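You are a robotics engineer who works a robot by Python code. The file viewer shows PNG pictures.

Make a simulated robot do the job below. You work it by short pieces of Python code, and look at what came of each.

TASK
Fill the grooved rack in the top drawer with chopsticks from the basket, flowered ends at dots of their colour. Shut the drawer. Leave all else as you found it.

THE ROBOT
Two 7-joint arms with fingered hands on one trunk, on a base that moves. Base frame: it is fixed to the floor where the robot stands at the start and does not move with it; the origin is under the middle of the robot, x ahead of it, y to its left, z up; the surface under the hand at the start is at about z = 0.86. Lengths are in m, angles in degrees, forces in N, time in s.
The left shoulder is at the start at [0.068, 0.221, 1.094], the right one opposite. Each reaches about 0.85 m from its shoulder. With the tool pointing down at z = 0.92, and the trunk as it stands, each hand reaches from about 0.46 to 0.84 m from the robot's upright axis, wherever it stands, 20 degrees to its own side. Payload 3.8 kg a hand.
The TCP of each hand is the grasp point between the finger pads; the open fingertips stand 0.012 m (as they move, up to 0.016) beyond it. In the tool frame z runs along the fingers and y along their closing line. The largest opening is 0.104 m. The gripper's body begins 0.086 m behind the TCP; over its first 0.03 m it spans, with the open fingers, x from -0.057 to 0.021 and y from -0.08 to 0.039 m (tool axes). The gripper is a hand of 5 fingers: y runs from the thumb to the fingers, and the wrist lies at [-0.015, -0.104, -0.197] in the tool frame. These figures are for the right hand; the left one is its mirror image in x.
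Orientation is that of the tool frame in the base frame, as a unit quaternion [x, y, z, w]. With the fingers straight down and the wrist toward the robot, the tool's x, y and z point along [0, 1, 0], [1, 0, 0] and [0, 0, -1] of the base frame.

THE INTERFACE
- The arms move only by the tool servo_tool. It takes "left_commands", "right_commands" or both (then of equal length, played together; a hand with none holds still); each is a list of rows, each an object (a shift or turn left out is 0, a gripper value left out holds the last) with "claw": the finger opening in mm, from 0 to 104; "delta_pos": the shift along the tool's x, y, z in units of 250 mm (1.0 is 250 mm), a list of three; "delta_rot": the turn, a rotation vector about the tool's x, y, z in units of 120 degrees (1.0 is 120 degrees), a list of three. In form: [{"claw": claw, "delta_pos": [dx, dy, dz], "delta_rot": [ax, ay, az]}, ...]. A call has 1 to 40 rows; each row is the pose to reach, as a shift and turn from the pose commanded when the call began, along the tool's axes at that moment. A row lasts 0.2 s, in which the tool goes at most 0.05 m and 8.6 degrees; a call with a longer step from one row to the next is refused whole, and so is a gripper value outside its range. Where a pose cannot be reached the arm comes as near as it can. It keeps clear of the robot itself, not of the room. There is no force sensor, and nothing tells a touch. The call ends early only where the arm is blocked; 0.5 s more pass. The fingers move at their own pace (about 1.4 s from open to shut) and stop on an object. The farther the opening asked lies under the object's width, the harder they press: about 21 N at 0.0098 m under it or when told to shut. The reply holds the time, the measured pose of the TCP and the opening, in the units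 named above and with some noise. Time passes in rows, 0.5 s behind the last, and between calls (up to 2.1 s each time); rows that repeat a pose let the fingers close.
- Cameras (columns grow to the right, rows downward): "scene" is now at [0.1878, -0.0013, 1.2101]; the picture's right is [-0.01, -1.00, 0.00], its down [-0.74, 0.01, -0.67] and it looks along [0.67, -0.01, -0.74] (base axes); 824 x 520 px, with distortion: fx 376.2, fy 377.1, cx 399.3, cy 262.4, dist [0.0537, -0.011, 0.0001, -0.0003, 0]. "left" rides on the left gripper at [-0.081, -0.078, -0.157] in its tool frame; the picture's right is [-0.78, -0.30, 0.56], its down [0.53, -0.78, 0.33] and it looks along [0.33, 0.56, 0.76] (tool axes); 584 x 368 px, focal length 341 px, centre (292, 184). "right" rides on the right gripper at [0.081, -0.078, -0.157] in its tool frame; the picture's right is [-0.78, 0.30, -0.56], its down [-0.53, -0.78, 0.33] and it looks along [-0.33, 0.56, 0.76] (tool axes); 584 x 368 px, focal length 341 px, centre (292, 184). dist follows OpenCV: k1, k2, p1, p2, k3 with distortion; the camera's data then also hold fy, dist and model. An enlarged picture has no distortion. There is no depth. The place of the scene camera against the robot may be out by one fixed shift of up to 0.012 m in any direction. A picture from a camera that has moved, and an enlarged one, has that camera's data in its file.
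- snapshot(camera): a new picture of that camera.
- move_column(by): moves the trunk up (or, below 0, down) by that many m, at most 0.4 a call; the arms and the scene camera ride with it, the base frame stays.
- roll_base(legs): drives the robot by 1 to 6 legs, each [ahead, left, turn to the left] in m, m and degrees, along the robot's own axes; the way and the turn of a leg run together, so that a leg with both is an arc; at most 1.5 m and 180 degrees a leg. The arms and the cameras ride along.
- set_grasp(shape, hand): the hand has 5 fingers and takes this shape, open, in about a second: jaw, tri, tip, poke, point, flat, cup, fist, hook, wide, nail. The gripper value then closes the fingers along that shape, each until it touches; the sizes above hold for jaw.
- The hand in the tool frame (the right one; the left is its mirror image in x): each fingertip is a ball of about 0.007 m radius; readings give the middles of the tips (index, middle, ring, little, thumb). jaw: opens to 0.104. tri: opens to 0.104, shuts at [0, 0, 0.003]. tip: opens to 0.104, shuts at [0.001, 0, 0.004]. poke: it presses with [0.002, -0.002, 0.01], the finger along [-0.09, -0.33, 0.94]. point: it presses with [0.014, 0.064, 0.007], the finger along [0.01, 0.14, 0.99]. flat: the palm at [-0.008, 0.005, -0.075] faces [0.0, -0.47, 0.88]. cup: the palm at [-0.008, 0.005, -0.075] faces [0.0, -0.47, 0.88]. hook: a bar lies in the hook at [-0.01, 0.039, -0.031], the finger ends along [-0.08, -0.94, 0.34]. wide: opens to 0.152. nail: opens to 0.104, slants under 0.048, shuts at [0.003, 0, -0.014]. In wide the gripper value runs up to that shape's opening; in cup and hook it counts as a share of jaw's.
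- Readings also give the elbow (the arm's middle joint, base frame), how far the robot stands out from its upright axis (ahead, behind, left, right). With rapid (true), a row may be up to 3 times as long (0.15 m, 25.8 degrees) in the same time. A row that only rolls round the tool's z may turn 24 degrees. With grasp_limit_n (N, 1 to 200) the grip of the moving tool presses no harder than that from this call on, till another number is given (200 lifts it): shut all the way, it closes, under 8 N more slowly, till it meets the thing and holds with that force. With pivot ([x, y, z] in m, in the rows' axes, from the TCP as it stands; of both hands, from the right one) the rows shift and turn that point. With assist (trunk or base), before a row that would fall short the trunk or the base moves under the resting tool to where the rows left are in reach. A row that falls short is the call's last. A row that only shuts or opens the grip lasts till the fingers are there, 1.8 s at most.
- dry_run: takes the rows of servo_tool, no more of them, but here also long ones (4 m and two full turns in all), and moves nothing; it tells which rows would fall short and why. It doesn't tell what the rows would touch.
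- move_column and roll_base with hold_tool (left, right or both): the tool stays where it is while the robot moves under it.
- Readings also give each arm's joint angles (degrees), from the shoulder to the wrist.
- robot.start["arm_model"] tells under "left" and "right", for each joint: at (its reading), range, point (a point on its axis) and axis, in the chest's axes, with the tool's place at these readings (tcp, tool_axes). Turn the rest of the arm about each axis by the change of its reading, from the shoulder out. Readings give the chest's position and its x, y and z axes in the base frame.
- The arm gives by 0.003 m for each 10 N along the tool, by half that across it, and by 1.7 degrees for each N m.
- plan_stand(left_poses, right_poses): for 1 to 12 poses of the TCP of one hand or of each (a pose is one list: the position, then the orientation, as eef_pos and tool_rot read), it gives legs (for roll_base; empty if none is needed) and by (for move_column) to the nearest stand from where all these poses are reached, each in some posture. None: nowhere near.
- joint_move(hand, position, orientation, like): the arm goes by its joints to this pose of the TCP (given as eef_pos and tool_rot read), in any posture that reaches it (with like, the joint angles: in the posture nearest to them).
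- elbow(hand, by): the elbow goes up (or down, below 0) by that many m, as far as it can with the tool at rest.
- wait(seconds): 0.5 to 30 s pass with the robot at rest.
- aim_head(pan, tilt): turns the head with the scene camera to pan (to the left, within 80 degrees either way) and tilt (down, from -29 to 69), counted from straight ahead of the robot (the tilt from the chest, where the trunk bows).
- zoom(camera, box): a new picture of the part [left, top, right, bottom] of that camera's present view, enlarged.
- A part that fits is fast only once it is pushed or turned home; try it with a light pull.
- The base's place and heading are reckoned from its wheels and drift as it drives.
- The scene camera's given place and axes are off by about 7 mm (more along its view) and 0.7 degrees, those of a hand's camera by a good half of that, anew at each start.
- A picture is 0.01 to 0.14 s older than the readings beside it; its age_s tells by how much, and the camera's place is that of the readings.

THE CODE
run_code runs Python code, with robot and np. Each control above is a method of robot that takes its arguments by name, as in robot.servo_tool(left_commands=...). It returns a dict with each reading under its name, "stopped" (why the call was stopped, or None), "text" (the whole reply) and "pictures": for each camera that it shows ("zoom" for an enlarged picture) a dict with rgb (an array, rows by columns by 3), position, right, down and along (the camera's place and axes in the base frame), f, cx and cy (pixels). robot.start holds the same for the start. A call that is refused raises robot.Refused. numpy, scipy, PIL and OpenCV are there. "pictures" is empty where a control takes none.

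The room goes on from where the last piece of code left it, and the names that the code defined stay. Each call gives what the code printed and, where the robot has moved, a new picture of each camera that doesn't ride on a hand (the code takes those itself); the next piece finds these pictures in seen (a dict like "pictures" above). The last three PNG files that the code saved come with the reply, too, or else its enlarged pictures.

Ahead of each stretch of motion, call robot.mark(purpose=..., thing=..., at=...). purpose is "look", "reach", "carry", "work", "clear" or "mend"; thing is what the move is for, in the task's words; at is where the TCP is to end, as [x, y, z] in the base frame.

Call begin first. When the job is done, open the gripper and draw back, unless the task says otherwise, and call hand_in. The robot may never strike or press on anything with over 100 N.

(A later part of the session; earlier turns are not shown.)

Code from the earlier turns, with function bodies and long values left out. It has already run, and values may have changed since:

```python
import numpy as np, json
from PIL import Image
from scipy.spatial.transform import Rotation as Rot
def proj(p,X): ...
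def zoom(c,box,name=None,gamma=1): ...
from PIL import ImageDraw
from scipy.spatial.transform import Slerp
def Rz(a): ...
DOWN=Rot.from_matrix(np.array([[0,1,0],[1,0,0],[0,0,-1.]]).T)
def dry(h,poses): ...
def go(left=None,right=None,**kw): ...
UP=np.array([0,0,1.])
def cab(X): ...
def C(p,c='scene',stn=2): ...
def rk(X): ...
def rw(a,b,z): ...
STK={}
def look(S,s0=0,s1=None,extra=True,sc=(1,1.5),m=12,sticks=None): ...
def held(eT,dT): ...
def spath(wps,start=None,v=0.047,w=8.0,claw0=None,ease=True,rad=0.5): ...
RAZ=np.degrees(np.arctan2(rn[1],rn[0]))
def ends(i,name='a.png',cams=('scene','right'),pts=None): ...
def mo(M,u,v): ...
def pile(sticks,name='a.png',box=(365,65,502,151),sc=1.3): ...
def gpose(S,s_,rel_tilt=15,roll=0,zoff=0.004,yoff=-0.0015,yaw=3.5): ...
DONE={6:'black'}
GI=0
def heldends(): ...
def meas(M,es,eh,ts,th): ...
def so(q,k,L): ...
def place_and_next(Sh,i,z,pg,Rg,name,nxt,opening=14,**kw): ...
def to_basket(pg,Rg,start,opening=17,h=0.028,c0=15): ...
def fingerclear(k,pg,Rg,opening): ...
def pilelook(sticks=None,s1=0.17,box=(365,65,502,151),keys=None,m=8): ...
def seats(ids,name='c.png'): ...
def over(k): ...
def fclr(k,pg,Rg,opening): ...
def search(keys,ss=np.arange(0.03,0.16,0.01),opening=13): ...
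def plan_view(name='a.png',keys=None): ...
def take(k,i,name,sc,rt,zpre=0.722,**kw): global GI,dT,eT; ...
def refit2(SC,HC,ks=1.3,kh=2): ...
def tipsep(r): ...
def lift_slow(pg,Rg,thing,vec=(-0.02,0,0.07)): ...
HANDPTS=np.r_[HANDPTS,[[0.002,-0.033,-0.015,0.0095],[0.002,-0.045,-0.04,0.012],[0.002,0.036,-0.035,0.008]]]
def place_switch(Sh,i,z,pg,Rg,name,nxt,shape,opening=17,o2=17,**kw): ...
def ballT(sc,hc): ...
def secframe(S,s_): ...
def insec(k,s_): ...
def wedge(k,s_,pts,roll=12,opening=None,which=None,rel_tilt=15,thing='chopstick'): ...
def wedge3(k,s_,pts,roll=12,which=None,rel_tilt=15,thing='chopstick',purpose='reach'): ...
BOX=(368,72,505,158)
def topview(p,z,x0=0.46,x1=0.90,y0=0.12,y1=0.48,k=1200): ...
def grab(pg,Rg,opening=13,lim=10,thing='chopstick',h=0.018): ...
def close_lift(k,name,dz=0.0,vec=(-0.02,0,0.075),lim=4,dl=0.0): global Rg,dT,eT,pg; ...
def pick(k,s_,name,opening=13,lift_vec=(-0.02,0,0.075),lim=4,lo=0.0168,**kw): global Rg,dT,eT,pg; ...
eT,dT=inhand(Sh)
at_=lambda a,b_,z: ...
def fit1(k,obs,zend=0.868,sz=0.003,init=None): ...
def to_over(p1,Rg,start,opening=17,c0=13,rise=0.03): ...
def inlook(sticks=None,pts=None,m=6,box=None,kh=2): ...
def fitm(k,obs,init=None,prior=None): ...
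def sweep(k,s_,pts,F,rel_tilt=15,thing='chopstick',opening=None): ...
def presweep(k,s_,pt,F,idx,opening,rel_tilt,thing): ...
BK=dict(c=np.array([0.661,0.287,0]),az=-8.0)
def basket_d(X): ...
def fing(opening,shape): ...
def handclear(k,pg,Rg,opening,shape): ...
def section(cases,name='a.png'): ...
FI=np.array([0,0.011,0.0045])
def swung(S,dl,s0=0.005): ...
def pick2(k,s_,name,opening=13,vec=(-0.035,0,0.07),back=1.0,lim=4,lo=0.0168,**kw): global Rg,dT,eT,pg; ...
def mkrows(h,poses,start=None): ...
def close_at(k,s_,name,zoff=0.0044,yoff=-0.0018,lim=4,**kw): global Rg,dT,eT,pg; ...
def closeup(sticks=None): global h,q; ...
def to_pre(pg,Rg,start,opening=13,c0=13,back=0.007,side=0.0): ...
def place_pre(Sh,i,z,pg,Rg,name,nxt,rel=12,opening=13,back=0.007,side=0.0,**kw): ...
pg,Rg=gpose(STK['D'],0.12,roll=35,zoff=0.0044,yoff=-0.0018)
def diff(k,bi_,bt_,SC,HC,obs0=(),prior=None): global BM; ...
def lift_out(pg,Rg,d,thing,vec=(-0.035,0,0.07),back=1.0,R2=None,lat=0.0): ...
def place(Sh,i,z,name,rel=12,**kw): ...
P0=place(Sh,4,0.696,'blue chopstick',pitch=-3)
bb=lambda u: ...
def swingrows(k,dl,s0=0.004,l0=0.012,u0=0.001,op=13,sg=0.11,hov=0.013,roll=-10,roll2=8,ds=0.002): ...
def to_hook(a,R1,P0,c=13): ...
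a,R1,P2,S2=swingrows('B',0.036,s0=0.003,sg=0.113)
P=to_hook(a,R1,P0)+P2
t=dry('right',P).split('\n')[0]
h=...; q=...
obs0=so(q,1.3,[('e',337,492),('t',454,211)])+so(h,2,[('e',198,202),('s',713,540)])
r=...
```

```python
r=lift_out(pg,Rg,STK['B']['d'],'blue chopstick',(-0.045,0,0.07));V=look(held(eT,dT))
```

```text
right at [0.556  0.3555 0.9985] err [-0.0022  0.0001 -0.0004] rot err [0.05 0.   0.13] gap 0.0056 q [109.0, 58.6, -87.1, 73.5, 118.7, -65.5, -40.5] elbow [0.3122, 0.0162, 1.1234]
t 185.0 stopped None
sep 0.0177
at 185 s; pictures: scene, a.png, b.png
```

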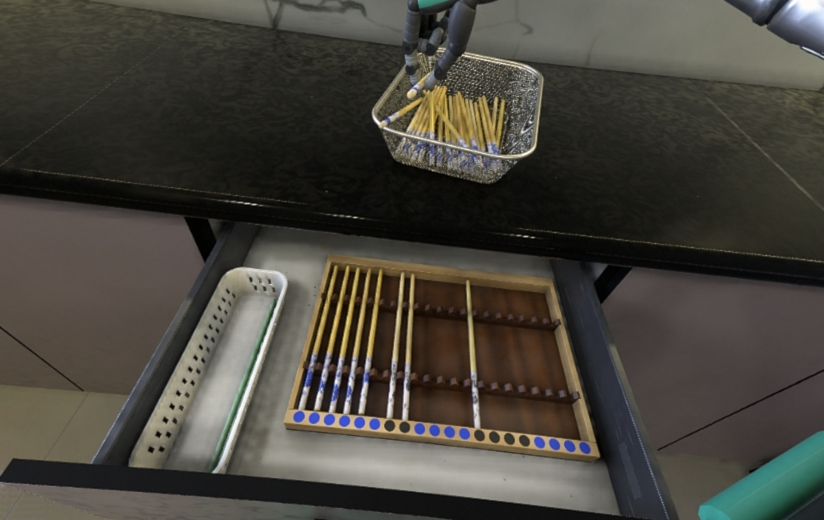

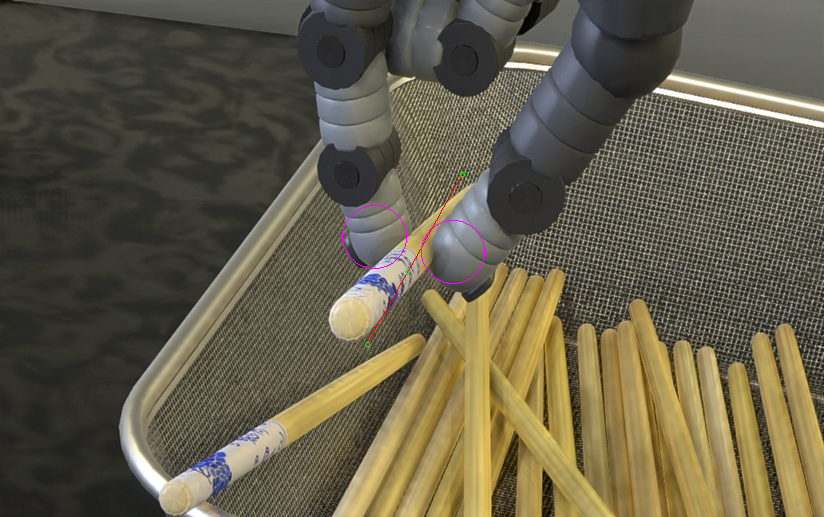

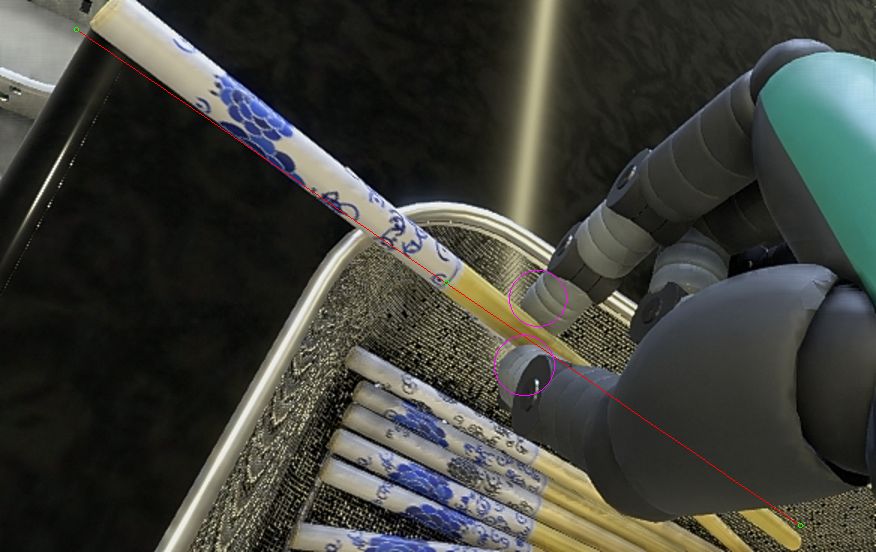

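```python
r=take('B',5,'blue chopstick',[('e',350,320),('s',406,262),('o',460,203)],[('e',107,12),('s',455,275),('t',794,544)],roll=-6,rollmid=-3)
if r: print('sep',round(tipsep(r),4))
```

```text
B end [0.4485 0.3614 1.0254] az -3.7 pitch -15.9 L 0.2590 cost 1.9 tip [0.697  0.3452 0.9543]
in tool: dir [-0.9612  0.0245  0.2747] yaw 1.5 tilt 15.9 grip at 0.1129 nearest [ 0.0012 -0.0017  0.0044]
15 rows {'hand-rim': 0.025, 'stick-counter': 0.019, 'stick-rim': 0.02} every row is in reach
right at [0.3377 0.3547 0.725 ] err [-0.0017  0.0001 -0.0013] rot err [-0.03  0.11  0.17] gap 0.0039 q [93.3, 68.5, -112.7, 125.4, 47.2, -37.4, 7.7] elbow [0.2872, -0.0319, 1.0639]
t 188.5 stopped None
sep 0.0177
at 188 s; pictures: scene
```

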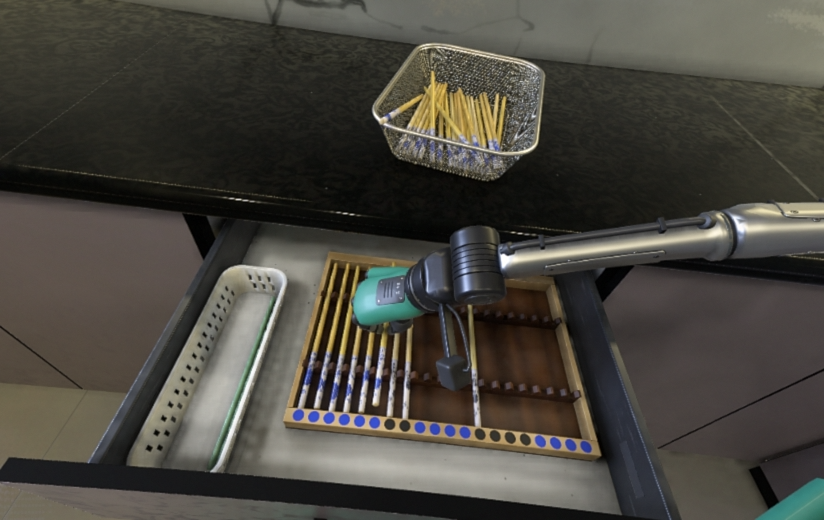

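```python
M=ends(GI,pts=heldends());q=pile({k:STK[k] for k in 'AGP'},'b.png',box=(372,66,509,152))
section([('A',0.113,dict(roll=12,zoff=0.0044,yoff=-0.0018),13,'tip'),('G',0.10,dict(roll=0,zoff=0.0044,yoff=-0.0018),12,'tip'),('G',0.11,dict(roll=-8,zoff=0.0044,yoff=-0.0018),12,'tip')],'c.png')
```

```text
A 0.113 {'basket': '-6(4)'}
G 0.1 {'U': '-0.6', 'P': '0.7', 'L3': '1.7', 'L4': '1.0', 'basket': '18(10)'}
G 0.11 {'A': '0.8', 'P': '-0.2', 'L3': '-0.2', 'L4': '0.4', 'basket': '10(10)'}
at 188 s; pictures: a.png, b.png, c.png
```

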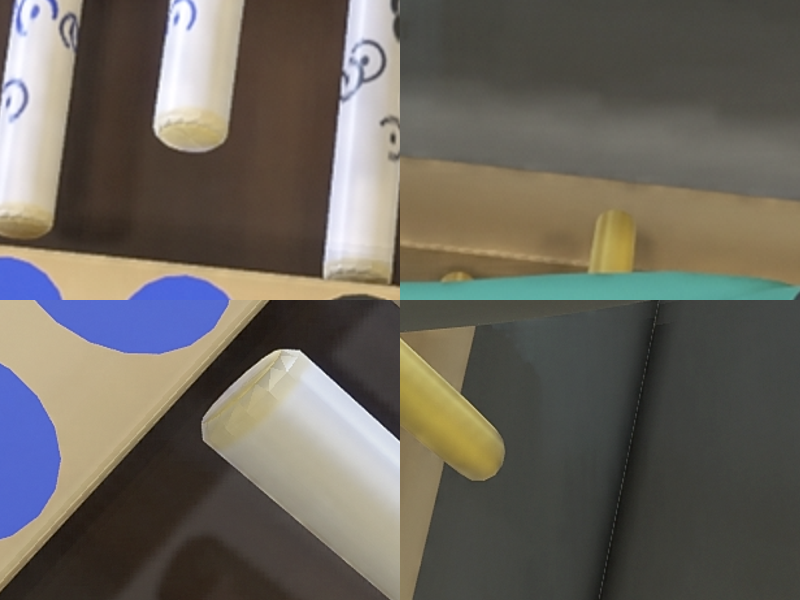

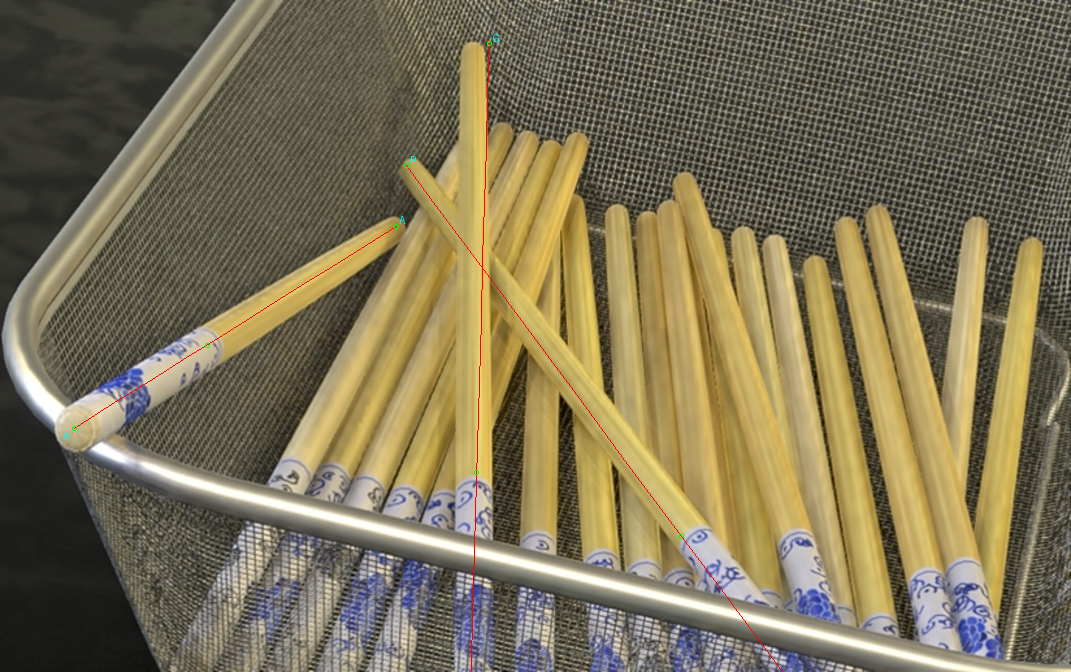

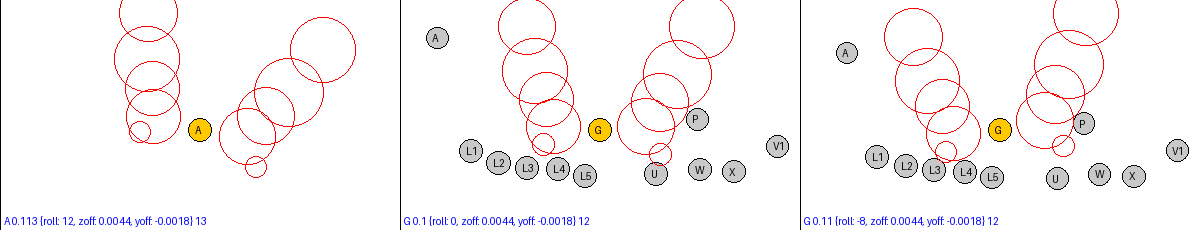

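```python
Sh=meas(M,(190,132),(247,392),(614,220),(486,460))
section([('A',s_,dict(roll=ro,zoff=0.0044,yoff=-0.0018),12,'tip') for s_,ro in((0.113,28),(0.113,36),(0.12,36))],'c.png')
for ro in(30,36):
    pg_,Rg_=gpose(STK['A'],0.115,roll=ro)
    X=pg_+Rg_.apply(HANDPTS[:,:3]);print(ro,np.round((basket_d(X)-HANDPTS[:,3])*1000))
# basket model against the picture
th=np.linspace(0,2*np.pi,200);pts=[]
for sx,sy,a0 in((1,1,0),(-1,1,90),(-1,-1,180),(1,-1,270)):
    for a_ in np.radians(np.linspace(a0,a0+90,8)): pts.append([sx*0.122+0.04*np.cos(a_),sy*0.072+0.04*np.sin(a_),0])
pts=np.array(pts);RIM=Rz(BK['az']).apply(pts)+np.r_[BK['c'][:2],0];RIM[:,2]=0.942
qq=C(zoom('scene',(360,35,560,160)));im=Image.fromarray(qq['rgb']).resize((1071,676));d=ImageDraw.Draw(im);uv=proj(qq,RIM)*1.3;d.line([tuple(x) for x in uv]+[tuple(uv[0])],fill=(255,0,0));im.save('a.png');print(BK)
```

```text
end [ 0.0098 -0.098   0.7298] 0.0001 tip [ 0.2667 -0.1032  0.7113] 0.0007 L 0.2576 fit [ 0.0093 -0.098   0.7298] [ 0.2676 -0.1032  0.7113] cost 1.1 groove b -0.0996
A 0.113 {'basket': '-4(4)'}
A 0.113 {'basket': '-3(4)'}
A 0.12 {'basket': '-3(4)'}
30 [57. 74. 54. 49. 69. 75. 52. 56. 63. 53. 28. 22.  2. 20. 27. 37. -6. 13.
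 37. 60. 20.]
36 [44. 59. 34. 32. 62. 64. 54. 59. 65. 54. 27. 25.  4. 23. 31. 41. -5. 12.
 35. 59. 23.]
{'c': array([0.661, 0.287, 0.   ]), 'az': -8.0}
at 188 s; pictures: c.png, a.png
```

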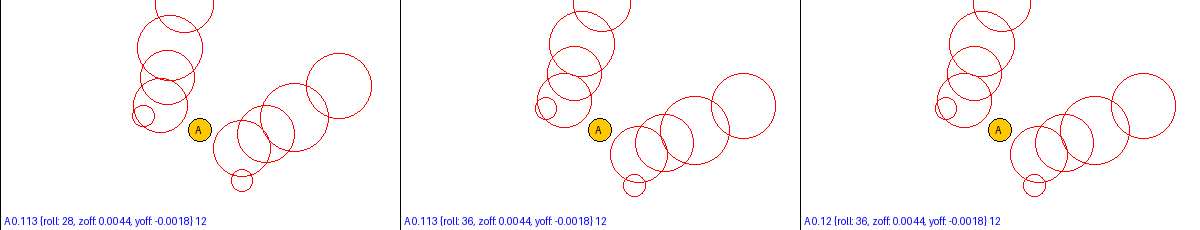

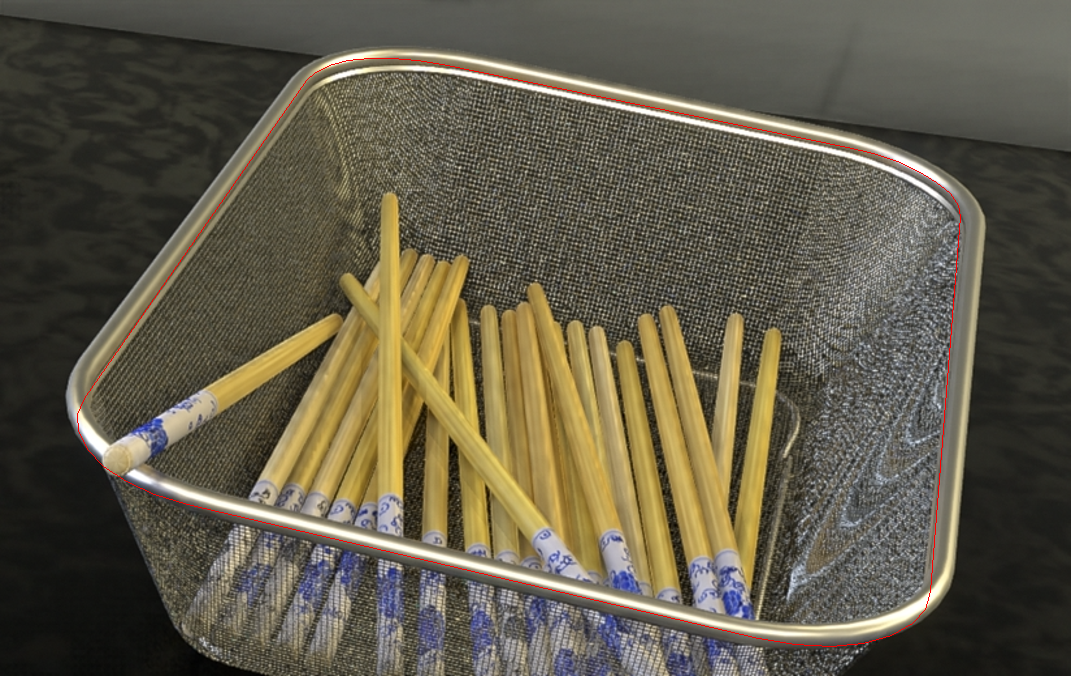

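```python
pg,Rg=gpose(STK['A'],0.118,roll=33,zoff=0.0044,yoff=-0.0018)
r=place_pre(Sh,5,0.6982,pg,Rg,'blue chopstick','blue chopstick',pitch=-4,back=0.012,rel=11.5,opening=12)
q,h=pilelook({k:STK[k] for k in 'A'},box=BOX,keys=['A'],s1=0.16,m=24)
seats([4,5,6])
```

```text
turn [ 0.1 -0.1  1.1] shift [ 0.0017  0.001  -0.0224]
right at [0.3405 0.3549 0.7042] err [-0.0005 -0.0005  0.0003] rot err [-0.02  0.02 -0.01] gap 0.0105 q [90.5, 66.6, -113.1, 122.1, 44.9, -34.6, 7.6] elbow [0.2929, -0.0238, 1.0585]
t 190.6 stopped None
16 rows {'hand-rim': 0.019} every row is in reach
right at [0.6188 0.3748 0.9332] err [ 0.0007  0.0012 -0.0031] rot err [-0.14  0.11  0.01] gap 0.0106 q [92.1, 61.8, -84.1, 70.8, 142.4, -36.1, -58.0] elbow [0.3047, 0.0008, 1.0716]
t 194.3 stopped None
at 194 s; pictures: scene, a.png, b.png, c.png
```

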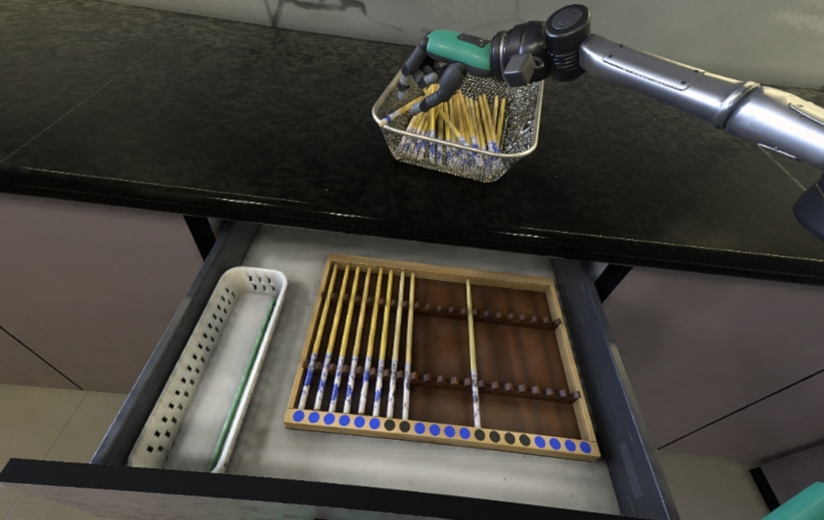

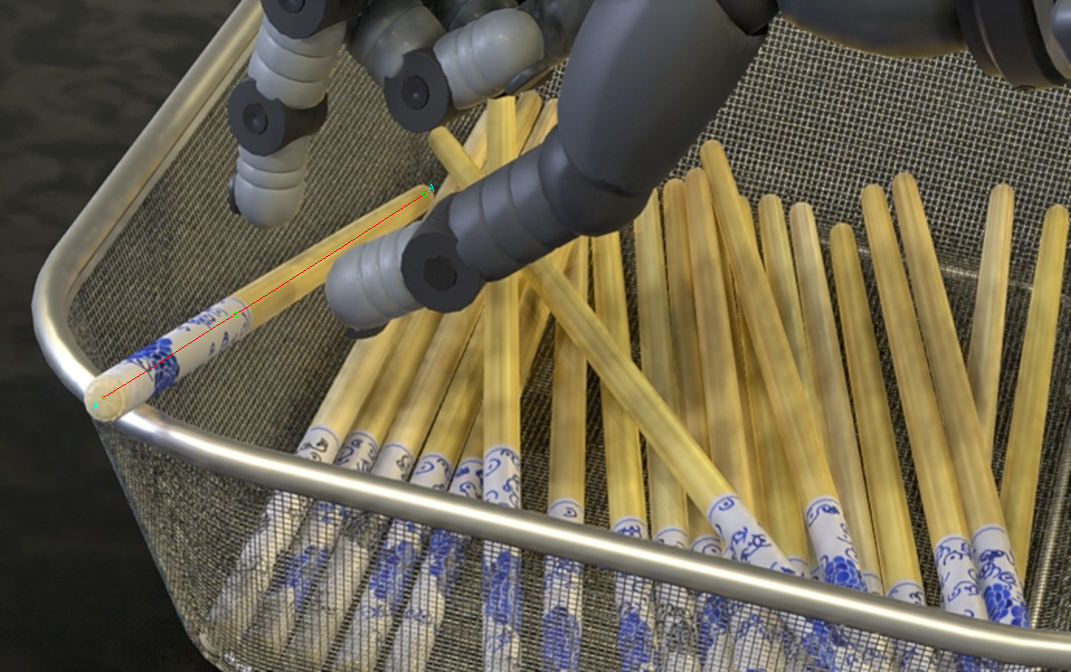

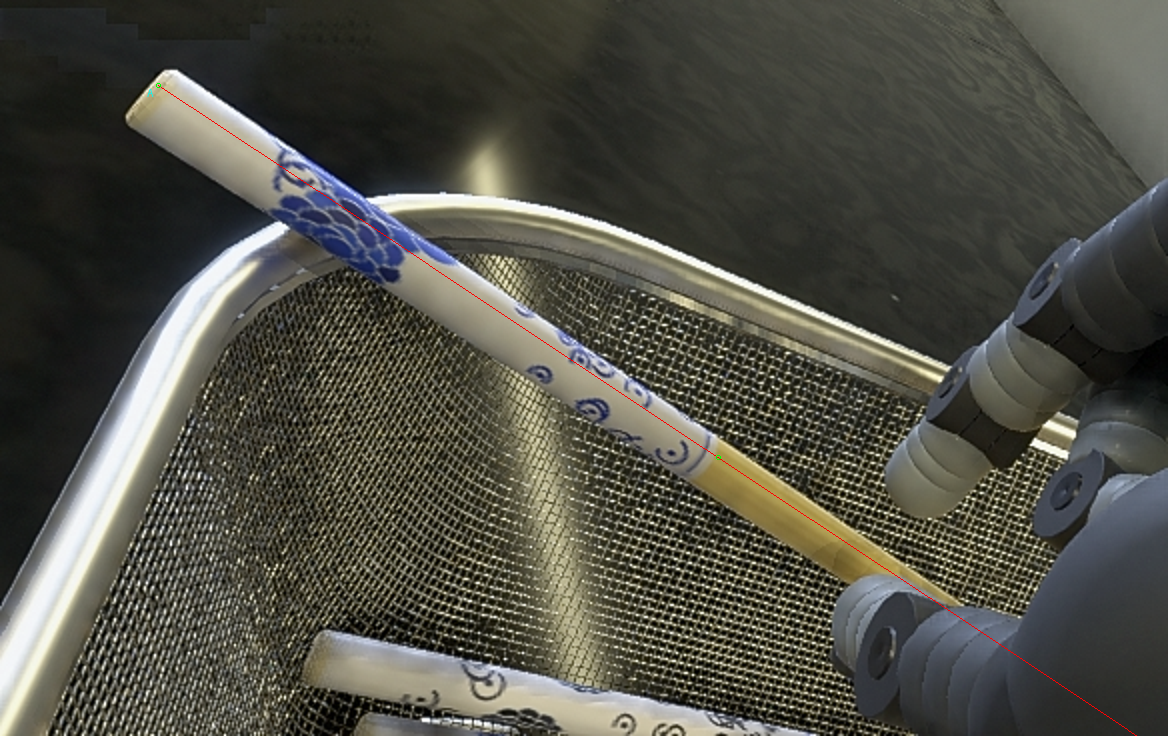

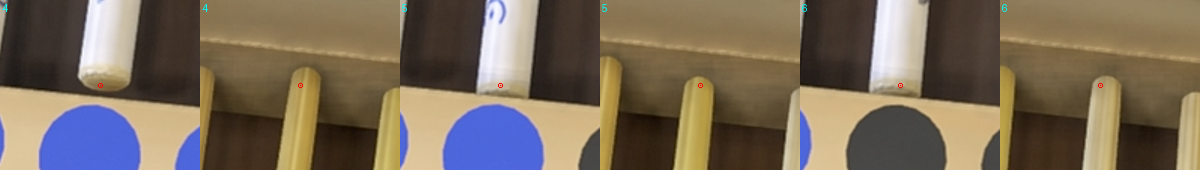

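```python
DONE[5]='blue'
obs0=so(q,1.3,[('e',106,399),('t',421,196)])+so(h,2,[('e',149,97),('s',706,462)])
fitm('A',obs0)
closeup({k:STK[k] for k in 'A'})
```

```text
A end [0.5065 0.3984 0.9527] az -9.2 pitch -15.7 L 0.2590 cost 1.8 tip [0.7526 0.3585 0.8825]
at 194 s; pictures: a.png, b.png
```

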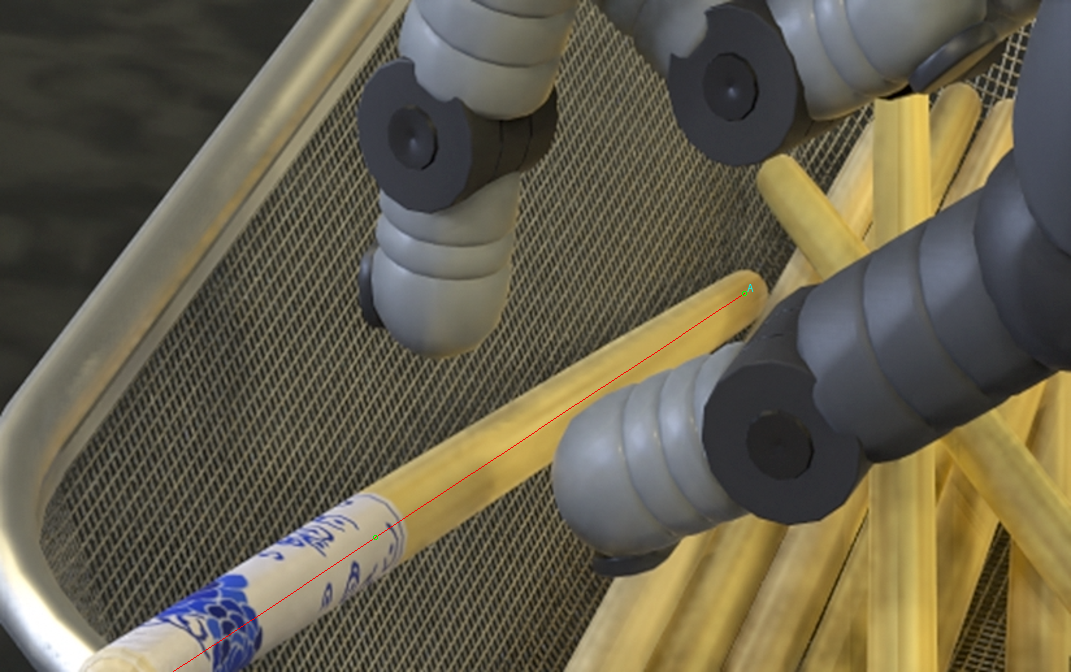

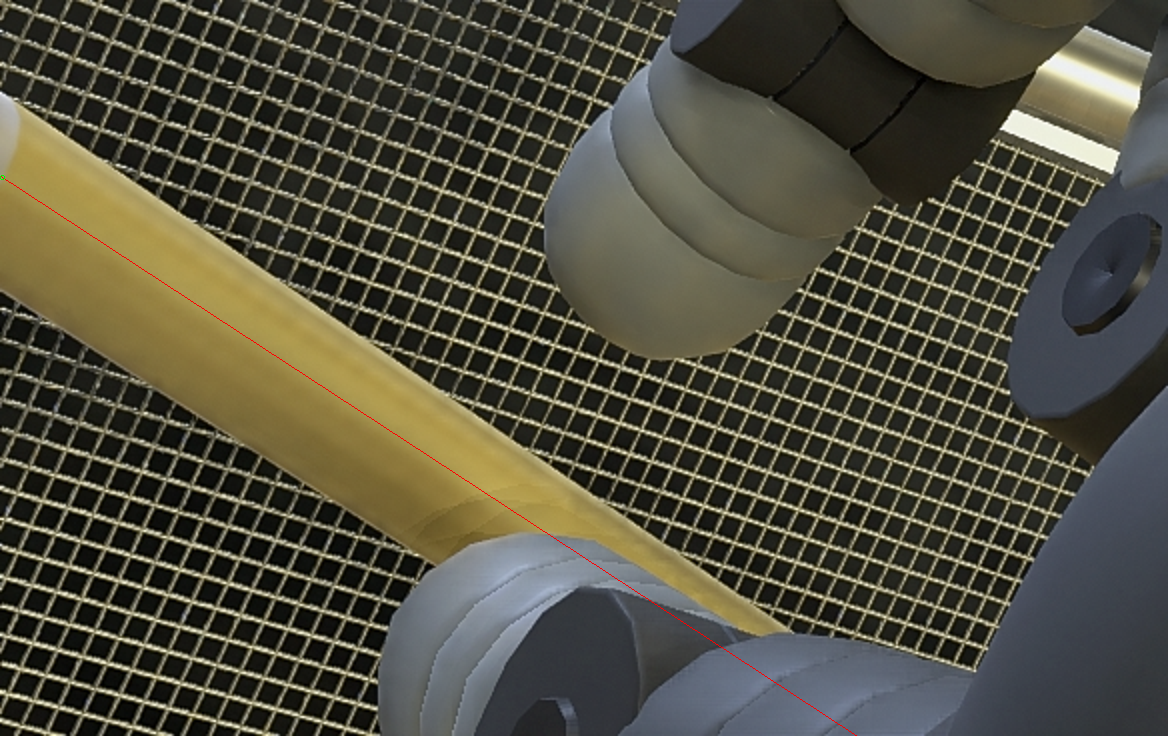

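```python
diff('A',((440,289),(680,223)),((623,483),(518,673)),[(400,517),(500,453),(200,648)],[(100,255),(400,453)],obs0)
r=close_at('A',0.118,'blue chopstick',zoff=float(np.clip(BM[2],0.003,0.005)),yoff=float(BM[1]*0.5-0.0005),roll=33)
closeup({'A':STK['A']})
```

```text
[0.6233 0.3845 0.9375] [0.0003, 0.0003] tool [-0.0009  0.011   0.005 ]
[0.6131 0.3634 0.9258] [0.0002, 0.0002] tool [ 0.0003 -0.0151  0.0033]
A end [0.5067 0.3988 0.9525] az -9.3 pitch -15.8 L 0.2590 cost 4.5 tip [0.7527 0.3585 0.8821]
in tool: dir [-0.9635  0.0646  0.2596] yaw 3.8 tilt 15.0 grip at 0.1142 nearest [ 0.0042 -0.0027  0.0161]
mid [-0.0003 -0.002   0.0041] stick-mid [ 0.0033 -0.0006  0.0123] 0.1155
right at [0.6185 0.3806 0.9223] err [-0.0003  0.0011 -0.0024] rot err [-0.13  0.15 -0.21] gap 0.0055 q [90.6, 60.7, -83.6, 70.1, 142.7, -35.2, -59.0] elbow [0.3071, 0.0038, 1.0662]
t 196.0 stopped None
sep 0.0194 [0.0004, 0.0094, 0.0036] [-0.0002, -0.0099, 0.0023]
at 196 s; pictures: scene, a.png, b.png
```

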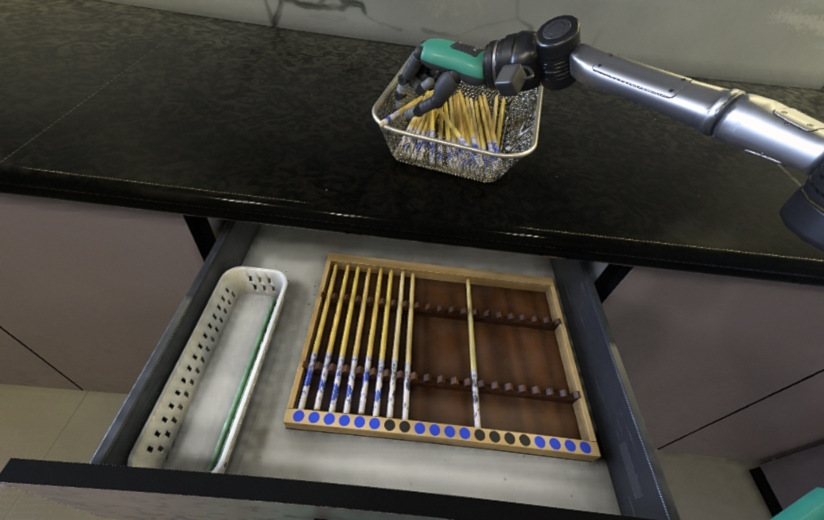

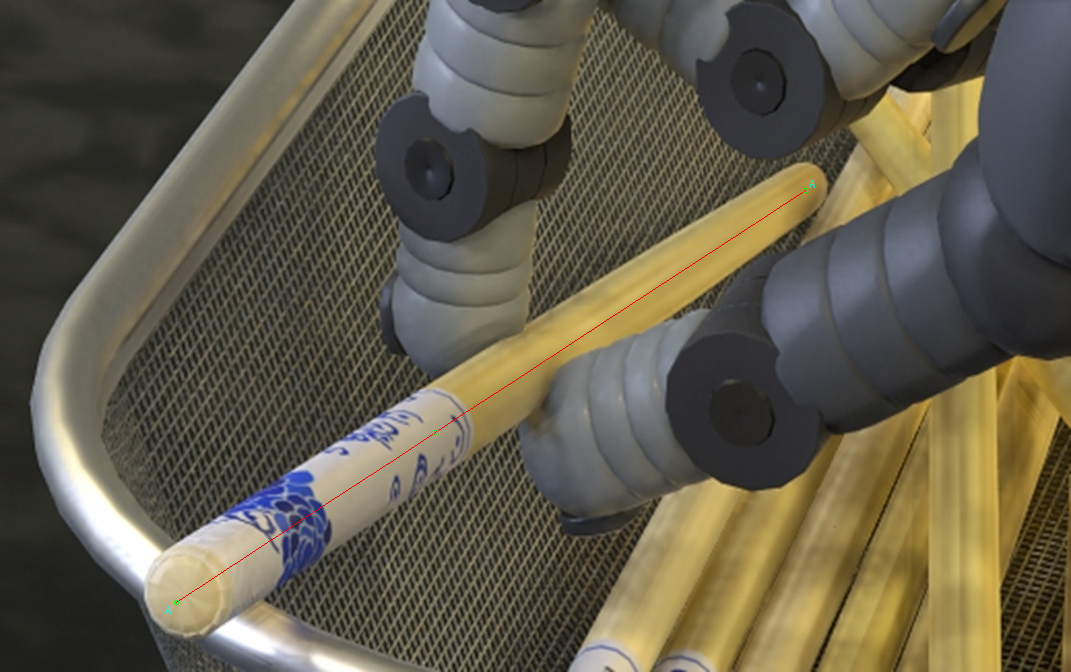

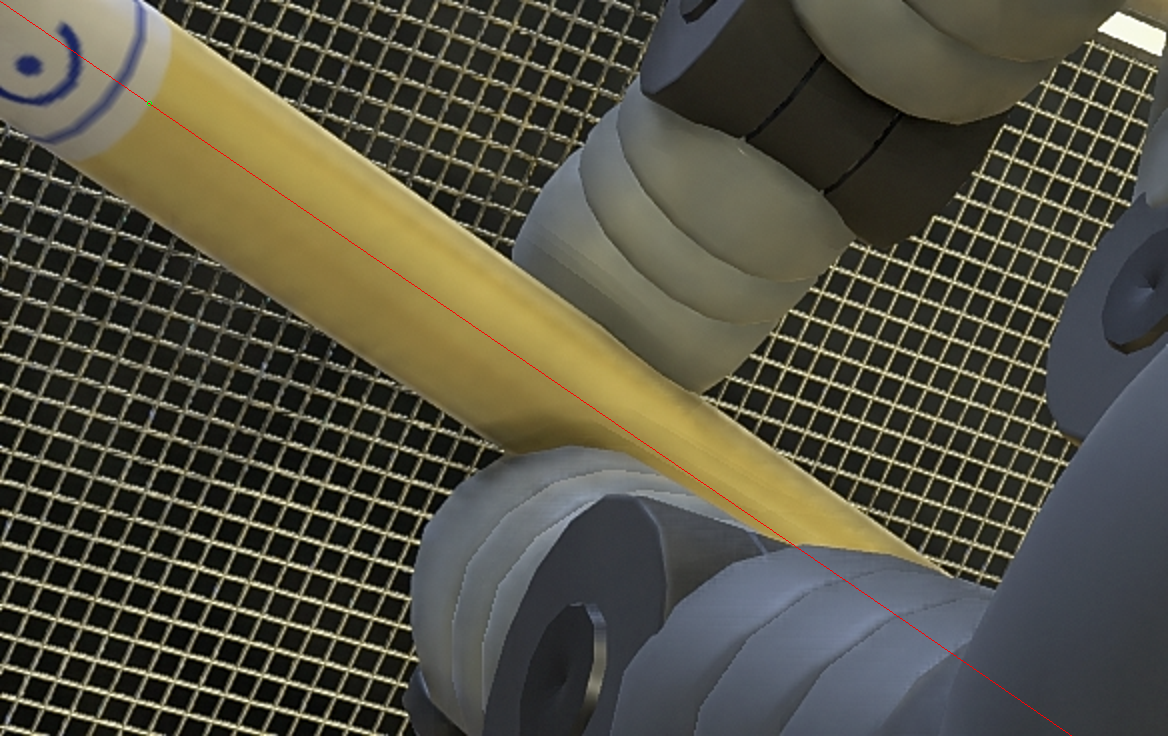

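```python
S=STK['A'];R2=Rot.from_rotvec(S['d']*np.radians(-20))*Rg
r=lift_out(pg,Rg,S['d'],'blue chopstick',(-0.05,-0.02,0.075),back=0.6,R2=R2,lat=-0.25)
V=look(held(eT,dT))
```

```text
right at [0.5691 0.3601 0.9975] err [ 0.0003  0.0006 -0.0022] rot err [0.07 0.11 0.19] gap 0.0055 q [114.5, 61.6, -95.6, 77.1, 121.4, -55.4, -33.8] elbow [0.306, 0.0037, 1.1288]
t 198.0 stopped None
sep 0.0194
at 198 s; pictures: scene, a.png, b.png
```

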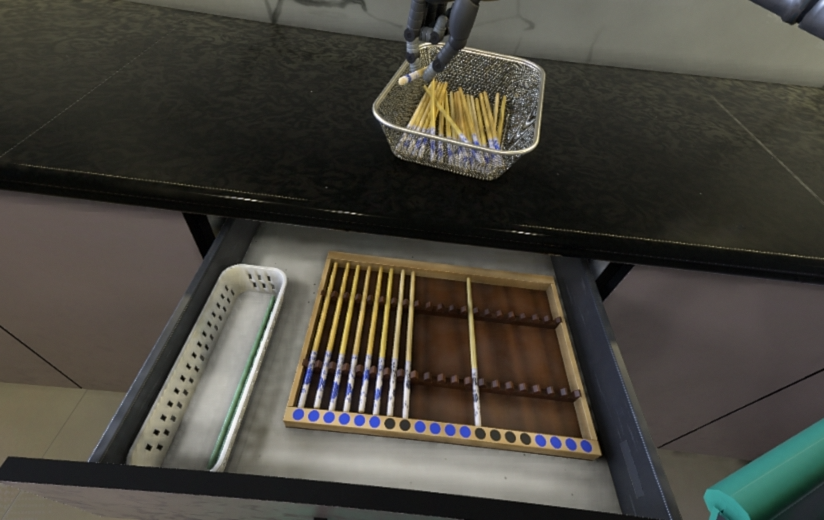

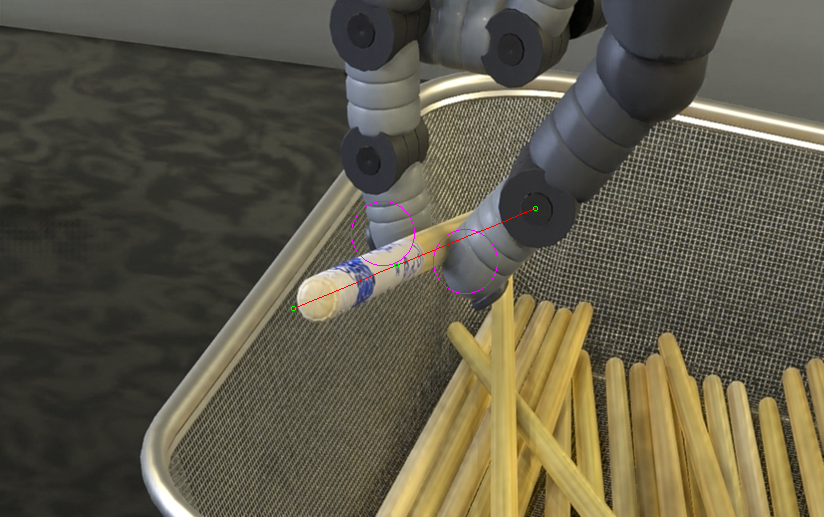

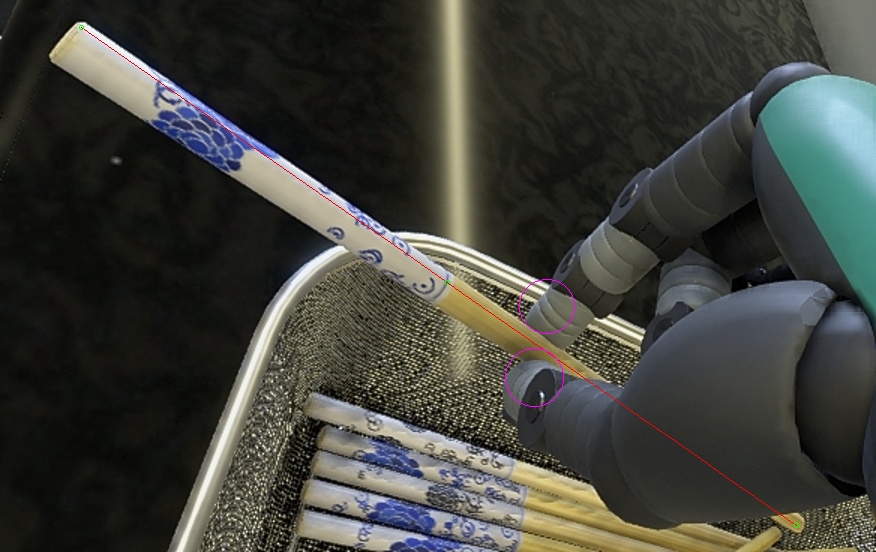

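```python
r=take('A',8,'blue chopstick',[('e',319,299),('s',408,256),('o',455,231)],[('e',67,42),('s',445,291),('t',798,526)],roll=8,rollmid=6)
if r: print('sep',round(tipsep(r),4))
```

```text
A end [0.4555 0.3726 1.0283] az -8.1 pitch -15.9 L 0.2590 cost 5.9 tip [0.7021 0.3377 0.9572]
in tool: dir [-0.9608  0.0805  0.2654] yaw 4.8 tilt 15.4 grip at 0.1174 nearest [ 0.0005 -0.0037  0.0031]
15 rows {'hand-rim': 0.025, 'stick-counter': 0.019, 'stick-rim': 0.018} every row is in reach
right at [0.3467 0.2952 0.7241] err [-0.001  -0.0012 -0.0015] rot err [-0.25  0.23  0.2 ] gap 0.0045 q [88.8, 86.6, -115.5, 126.5, 51.1, -14.5, -4.0] elbow [0.2219, -0.1031, 1.0751]
t 201.6 stopped None
sep 0.0177
at 202 s; pictures: scene
```

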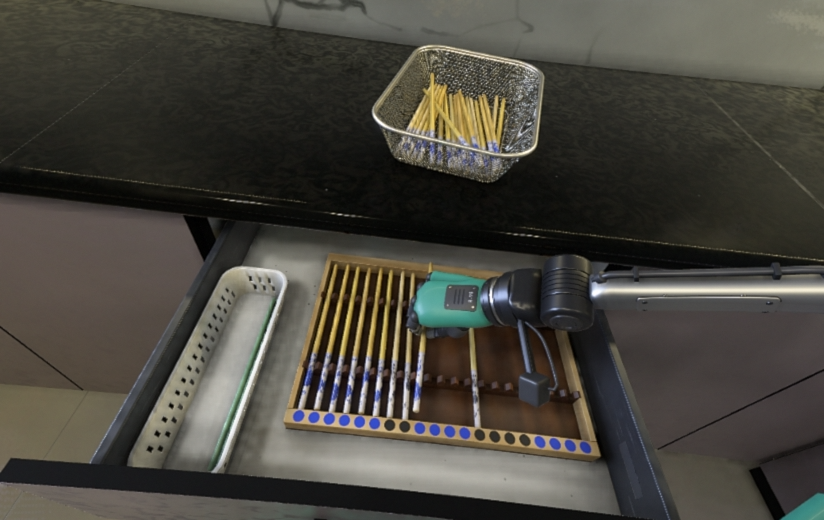

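```python
M=ends(GI,pts=heldends());q=pile({k:STK[k] for k in 'GP'},'b.png',box=(380,66,517,152))
```

```text
at 202 s; pictures: a.png, b.png
```

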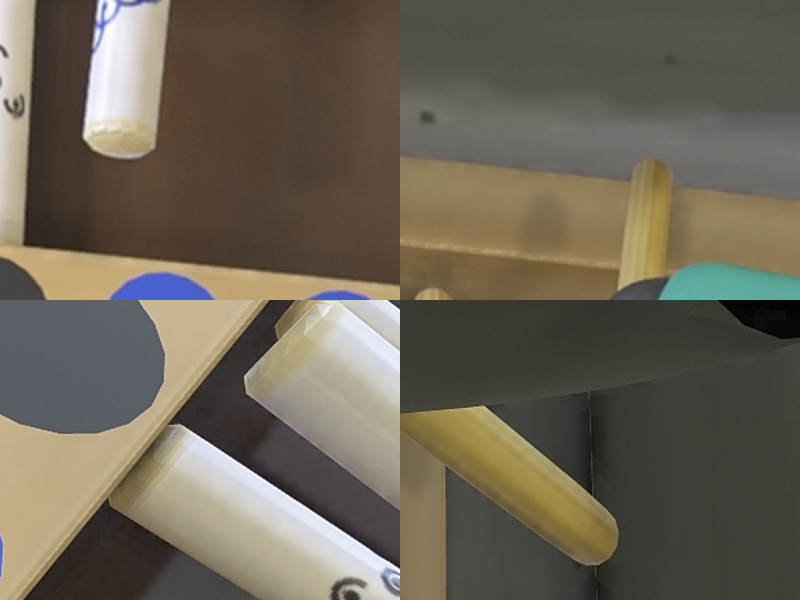

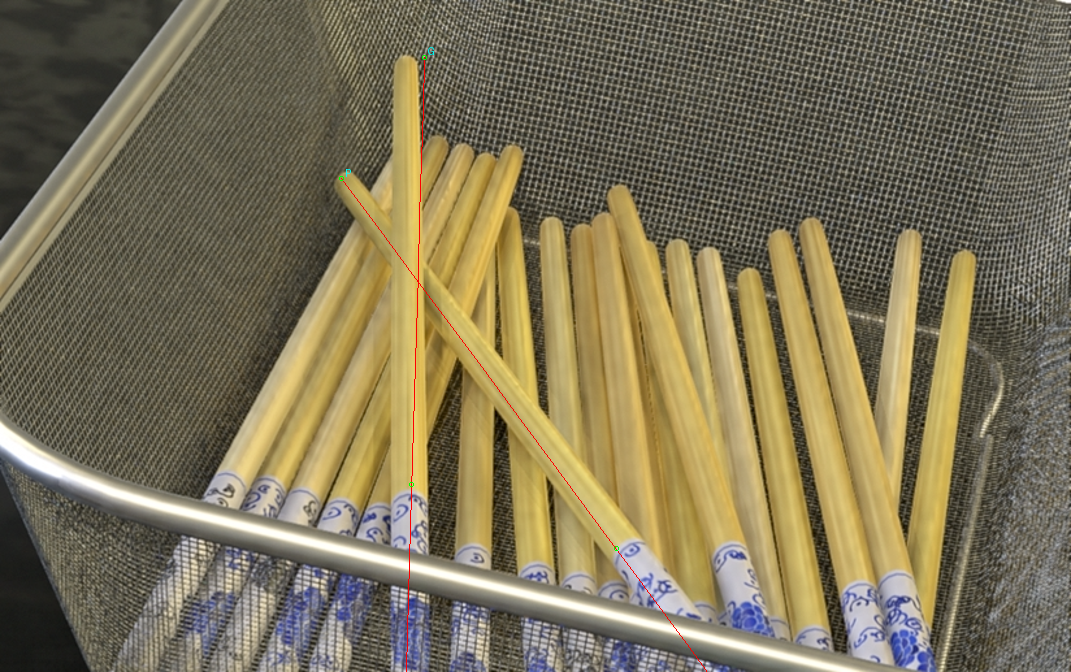

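```python
Sh=meas(M,(119,140),(285,345),(652,170),(600,543))
G0=dict(STK['G']);P0_=dict(STK['P'])
fitm('G',so(q,1.3,[('t',406,63),('s',410,499),('o',408,300)]),prior=lambda e,d:[(e[2]-0.8765)/0.001,(e[0]-0.5525)/0.002])
fitm('P',so(q,1.3,[('t',347,182),('s',630,556),('o',490,372)]),prior=lambda e,d:[(e[2]-P0_['e'][2])/0.001,(d[2]-P0_['d'][2])/0.005])
section([('G',s_,dict(roll=ro,zoff=0.0042,yoff=-0.0018),11,'tip') for s_,ro in((0.112,-3),(0.112,-8),(0.118,-8))],'c.png')
```

```text
end [ 0.0106 -0.1503  0.723 ] 0.0001 tip [ 0.2683 -0.1676  0.7215] 0.0009 L 0.2583 fit [ 0.0102 -0.1502  0.7229] [ 0.2686 -0.1677  0.722 ] cost 1.7 groove b -0.1593
G end [0.5517 0.3217 0.8762] az 5.8 pitch 6.3 L 0.2590 cost 0.5 tip [0.8078 0.3475 0.9045]
P end [0.5348 0.2482 0.8939] az 24.9 pitch -0.9 L 0.2590 cost 0.2 tip [0.7697 0.3571 0.8898]
G 0.112 {'U': '0.2', 'P': '-0.3', 'L3': '-0.7', 'L4': '0.2', 'basket': '13(10)'}
G 0.112 {'U': '1.6', 'P': '1.0', 'L3': '-1.7', 'L4': '-0.8', 'basket': '9(10)'}
G 0.118 {'U': '2.5', 'P': '-0.5', 'L2': '2.9', 'L3': '-1.8', 'L4': '0.2', 'basket': '8(10)'}
at 202 s; pictures: c.png
```

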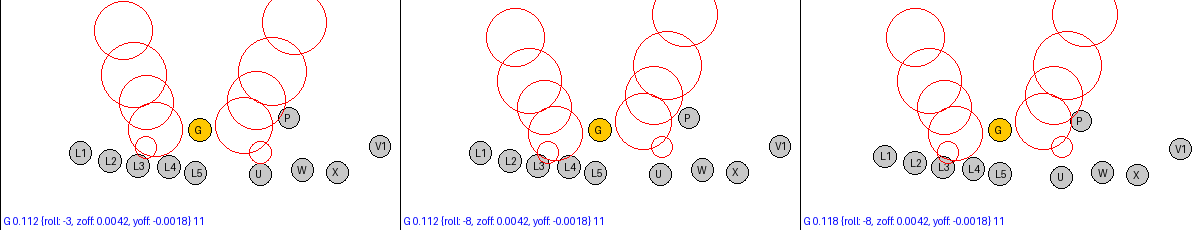

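```python
pg,Rg=gpose(STK['G'],0.114,roll=-2,zoff=0.0042,yoff=-0.0018,rel_tilt=12)
r=place_pre(Sh,8,0.696,pg,Rg,'blue chopstick','blue chopstick',pitch=-3,back=0.013,rel=12,opening=11.5)
q,h=pilelook({k:STK[k] for k in 'GP'},box=BOX,keys=['G','P','L1'],s1=0.17,m=10)
seats([7,8])
```

```text
turn [0.  2.8 3.9] shift [ 0.0008 -0.0004 -0.0264]
right at [0.3488 0.2938 0.699 ] err [ 0.0002 -0.0015 -0.0007] rot err [-0.14  0.13  0.26] gap 0.0113 q [89.7, 82.8, -119.1, 120.1, 78.6, -10.6, -32.0] elbow [0.2388, -0.0907, 1.0676]
t 203.7 stopped None
18 rows {'hand-counter': 0.033, 'hand-rim': 0.025} every row is in reach
right at [0.6573 0.3354 0.9055] err [-0.0016  0.0003  0.0006] rot err [-0.03  0.01  0.12] gap 0.0116 q [104.3, 47.8, -94.9, 52.2, 117.9, -57.3, -71.1] elbow [0.3255, 0.0675, 1.1057]
t 207.8 stopped None
at 208 s; pictures: scene, a.png, b.png, c.png
```

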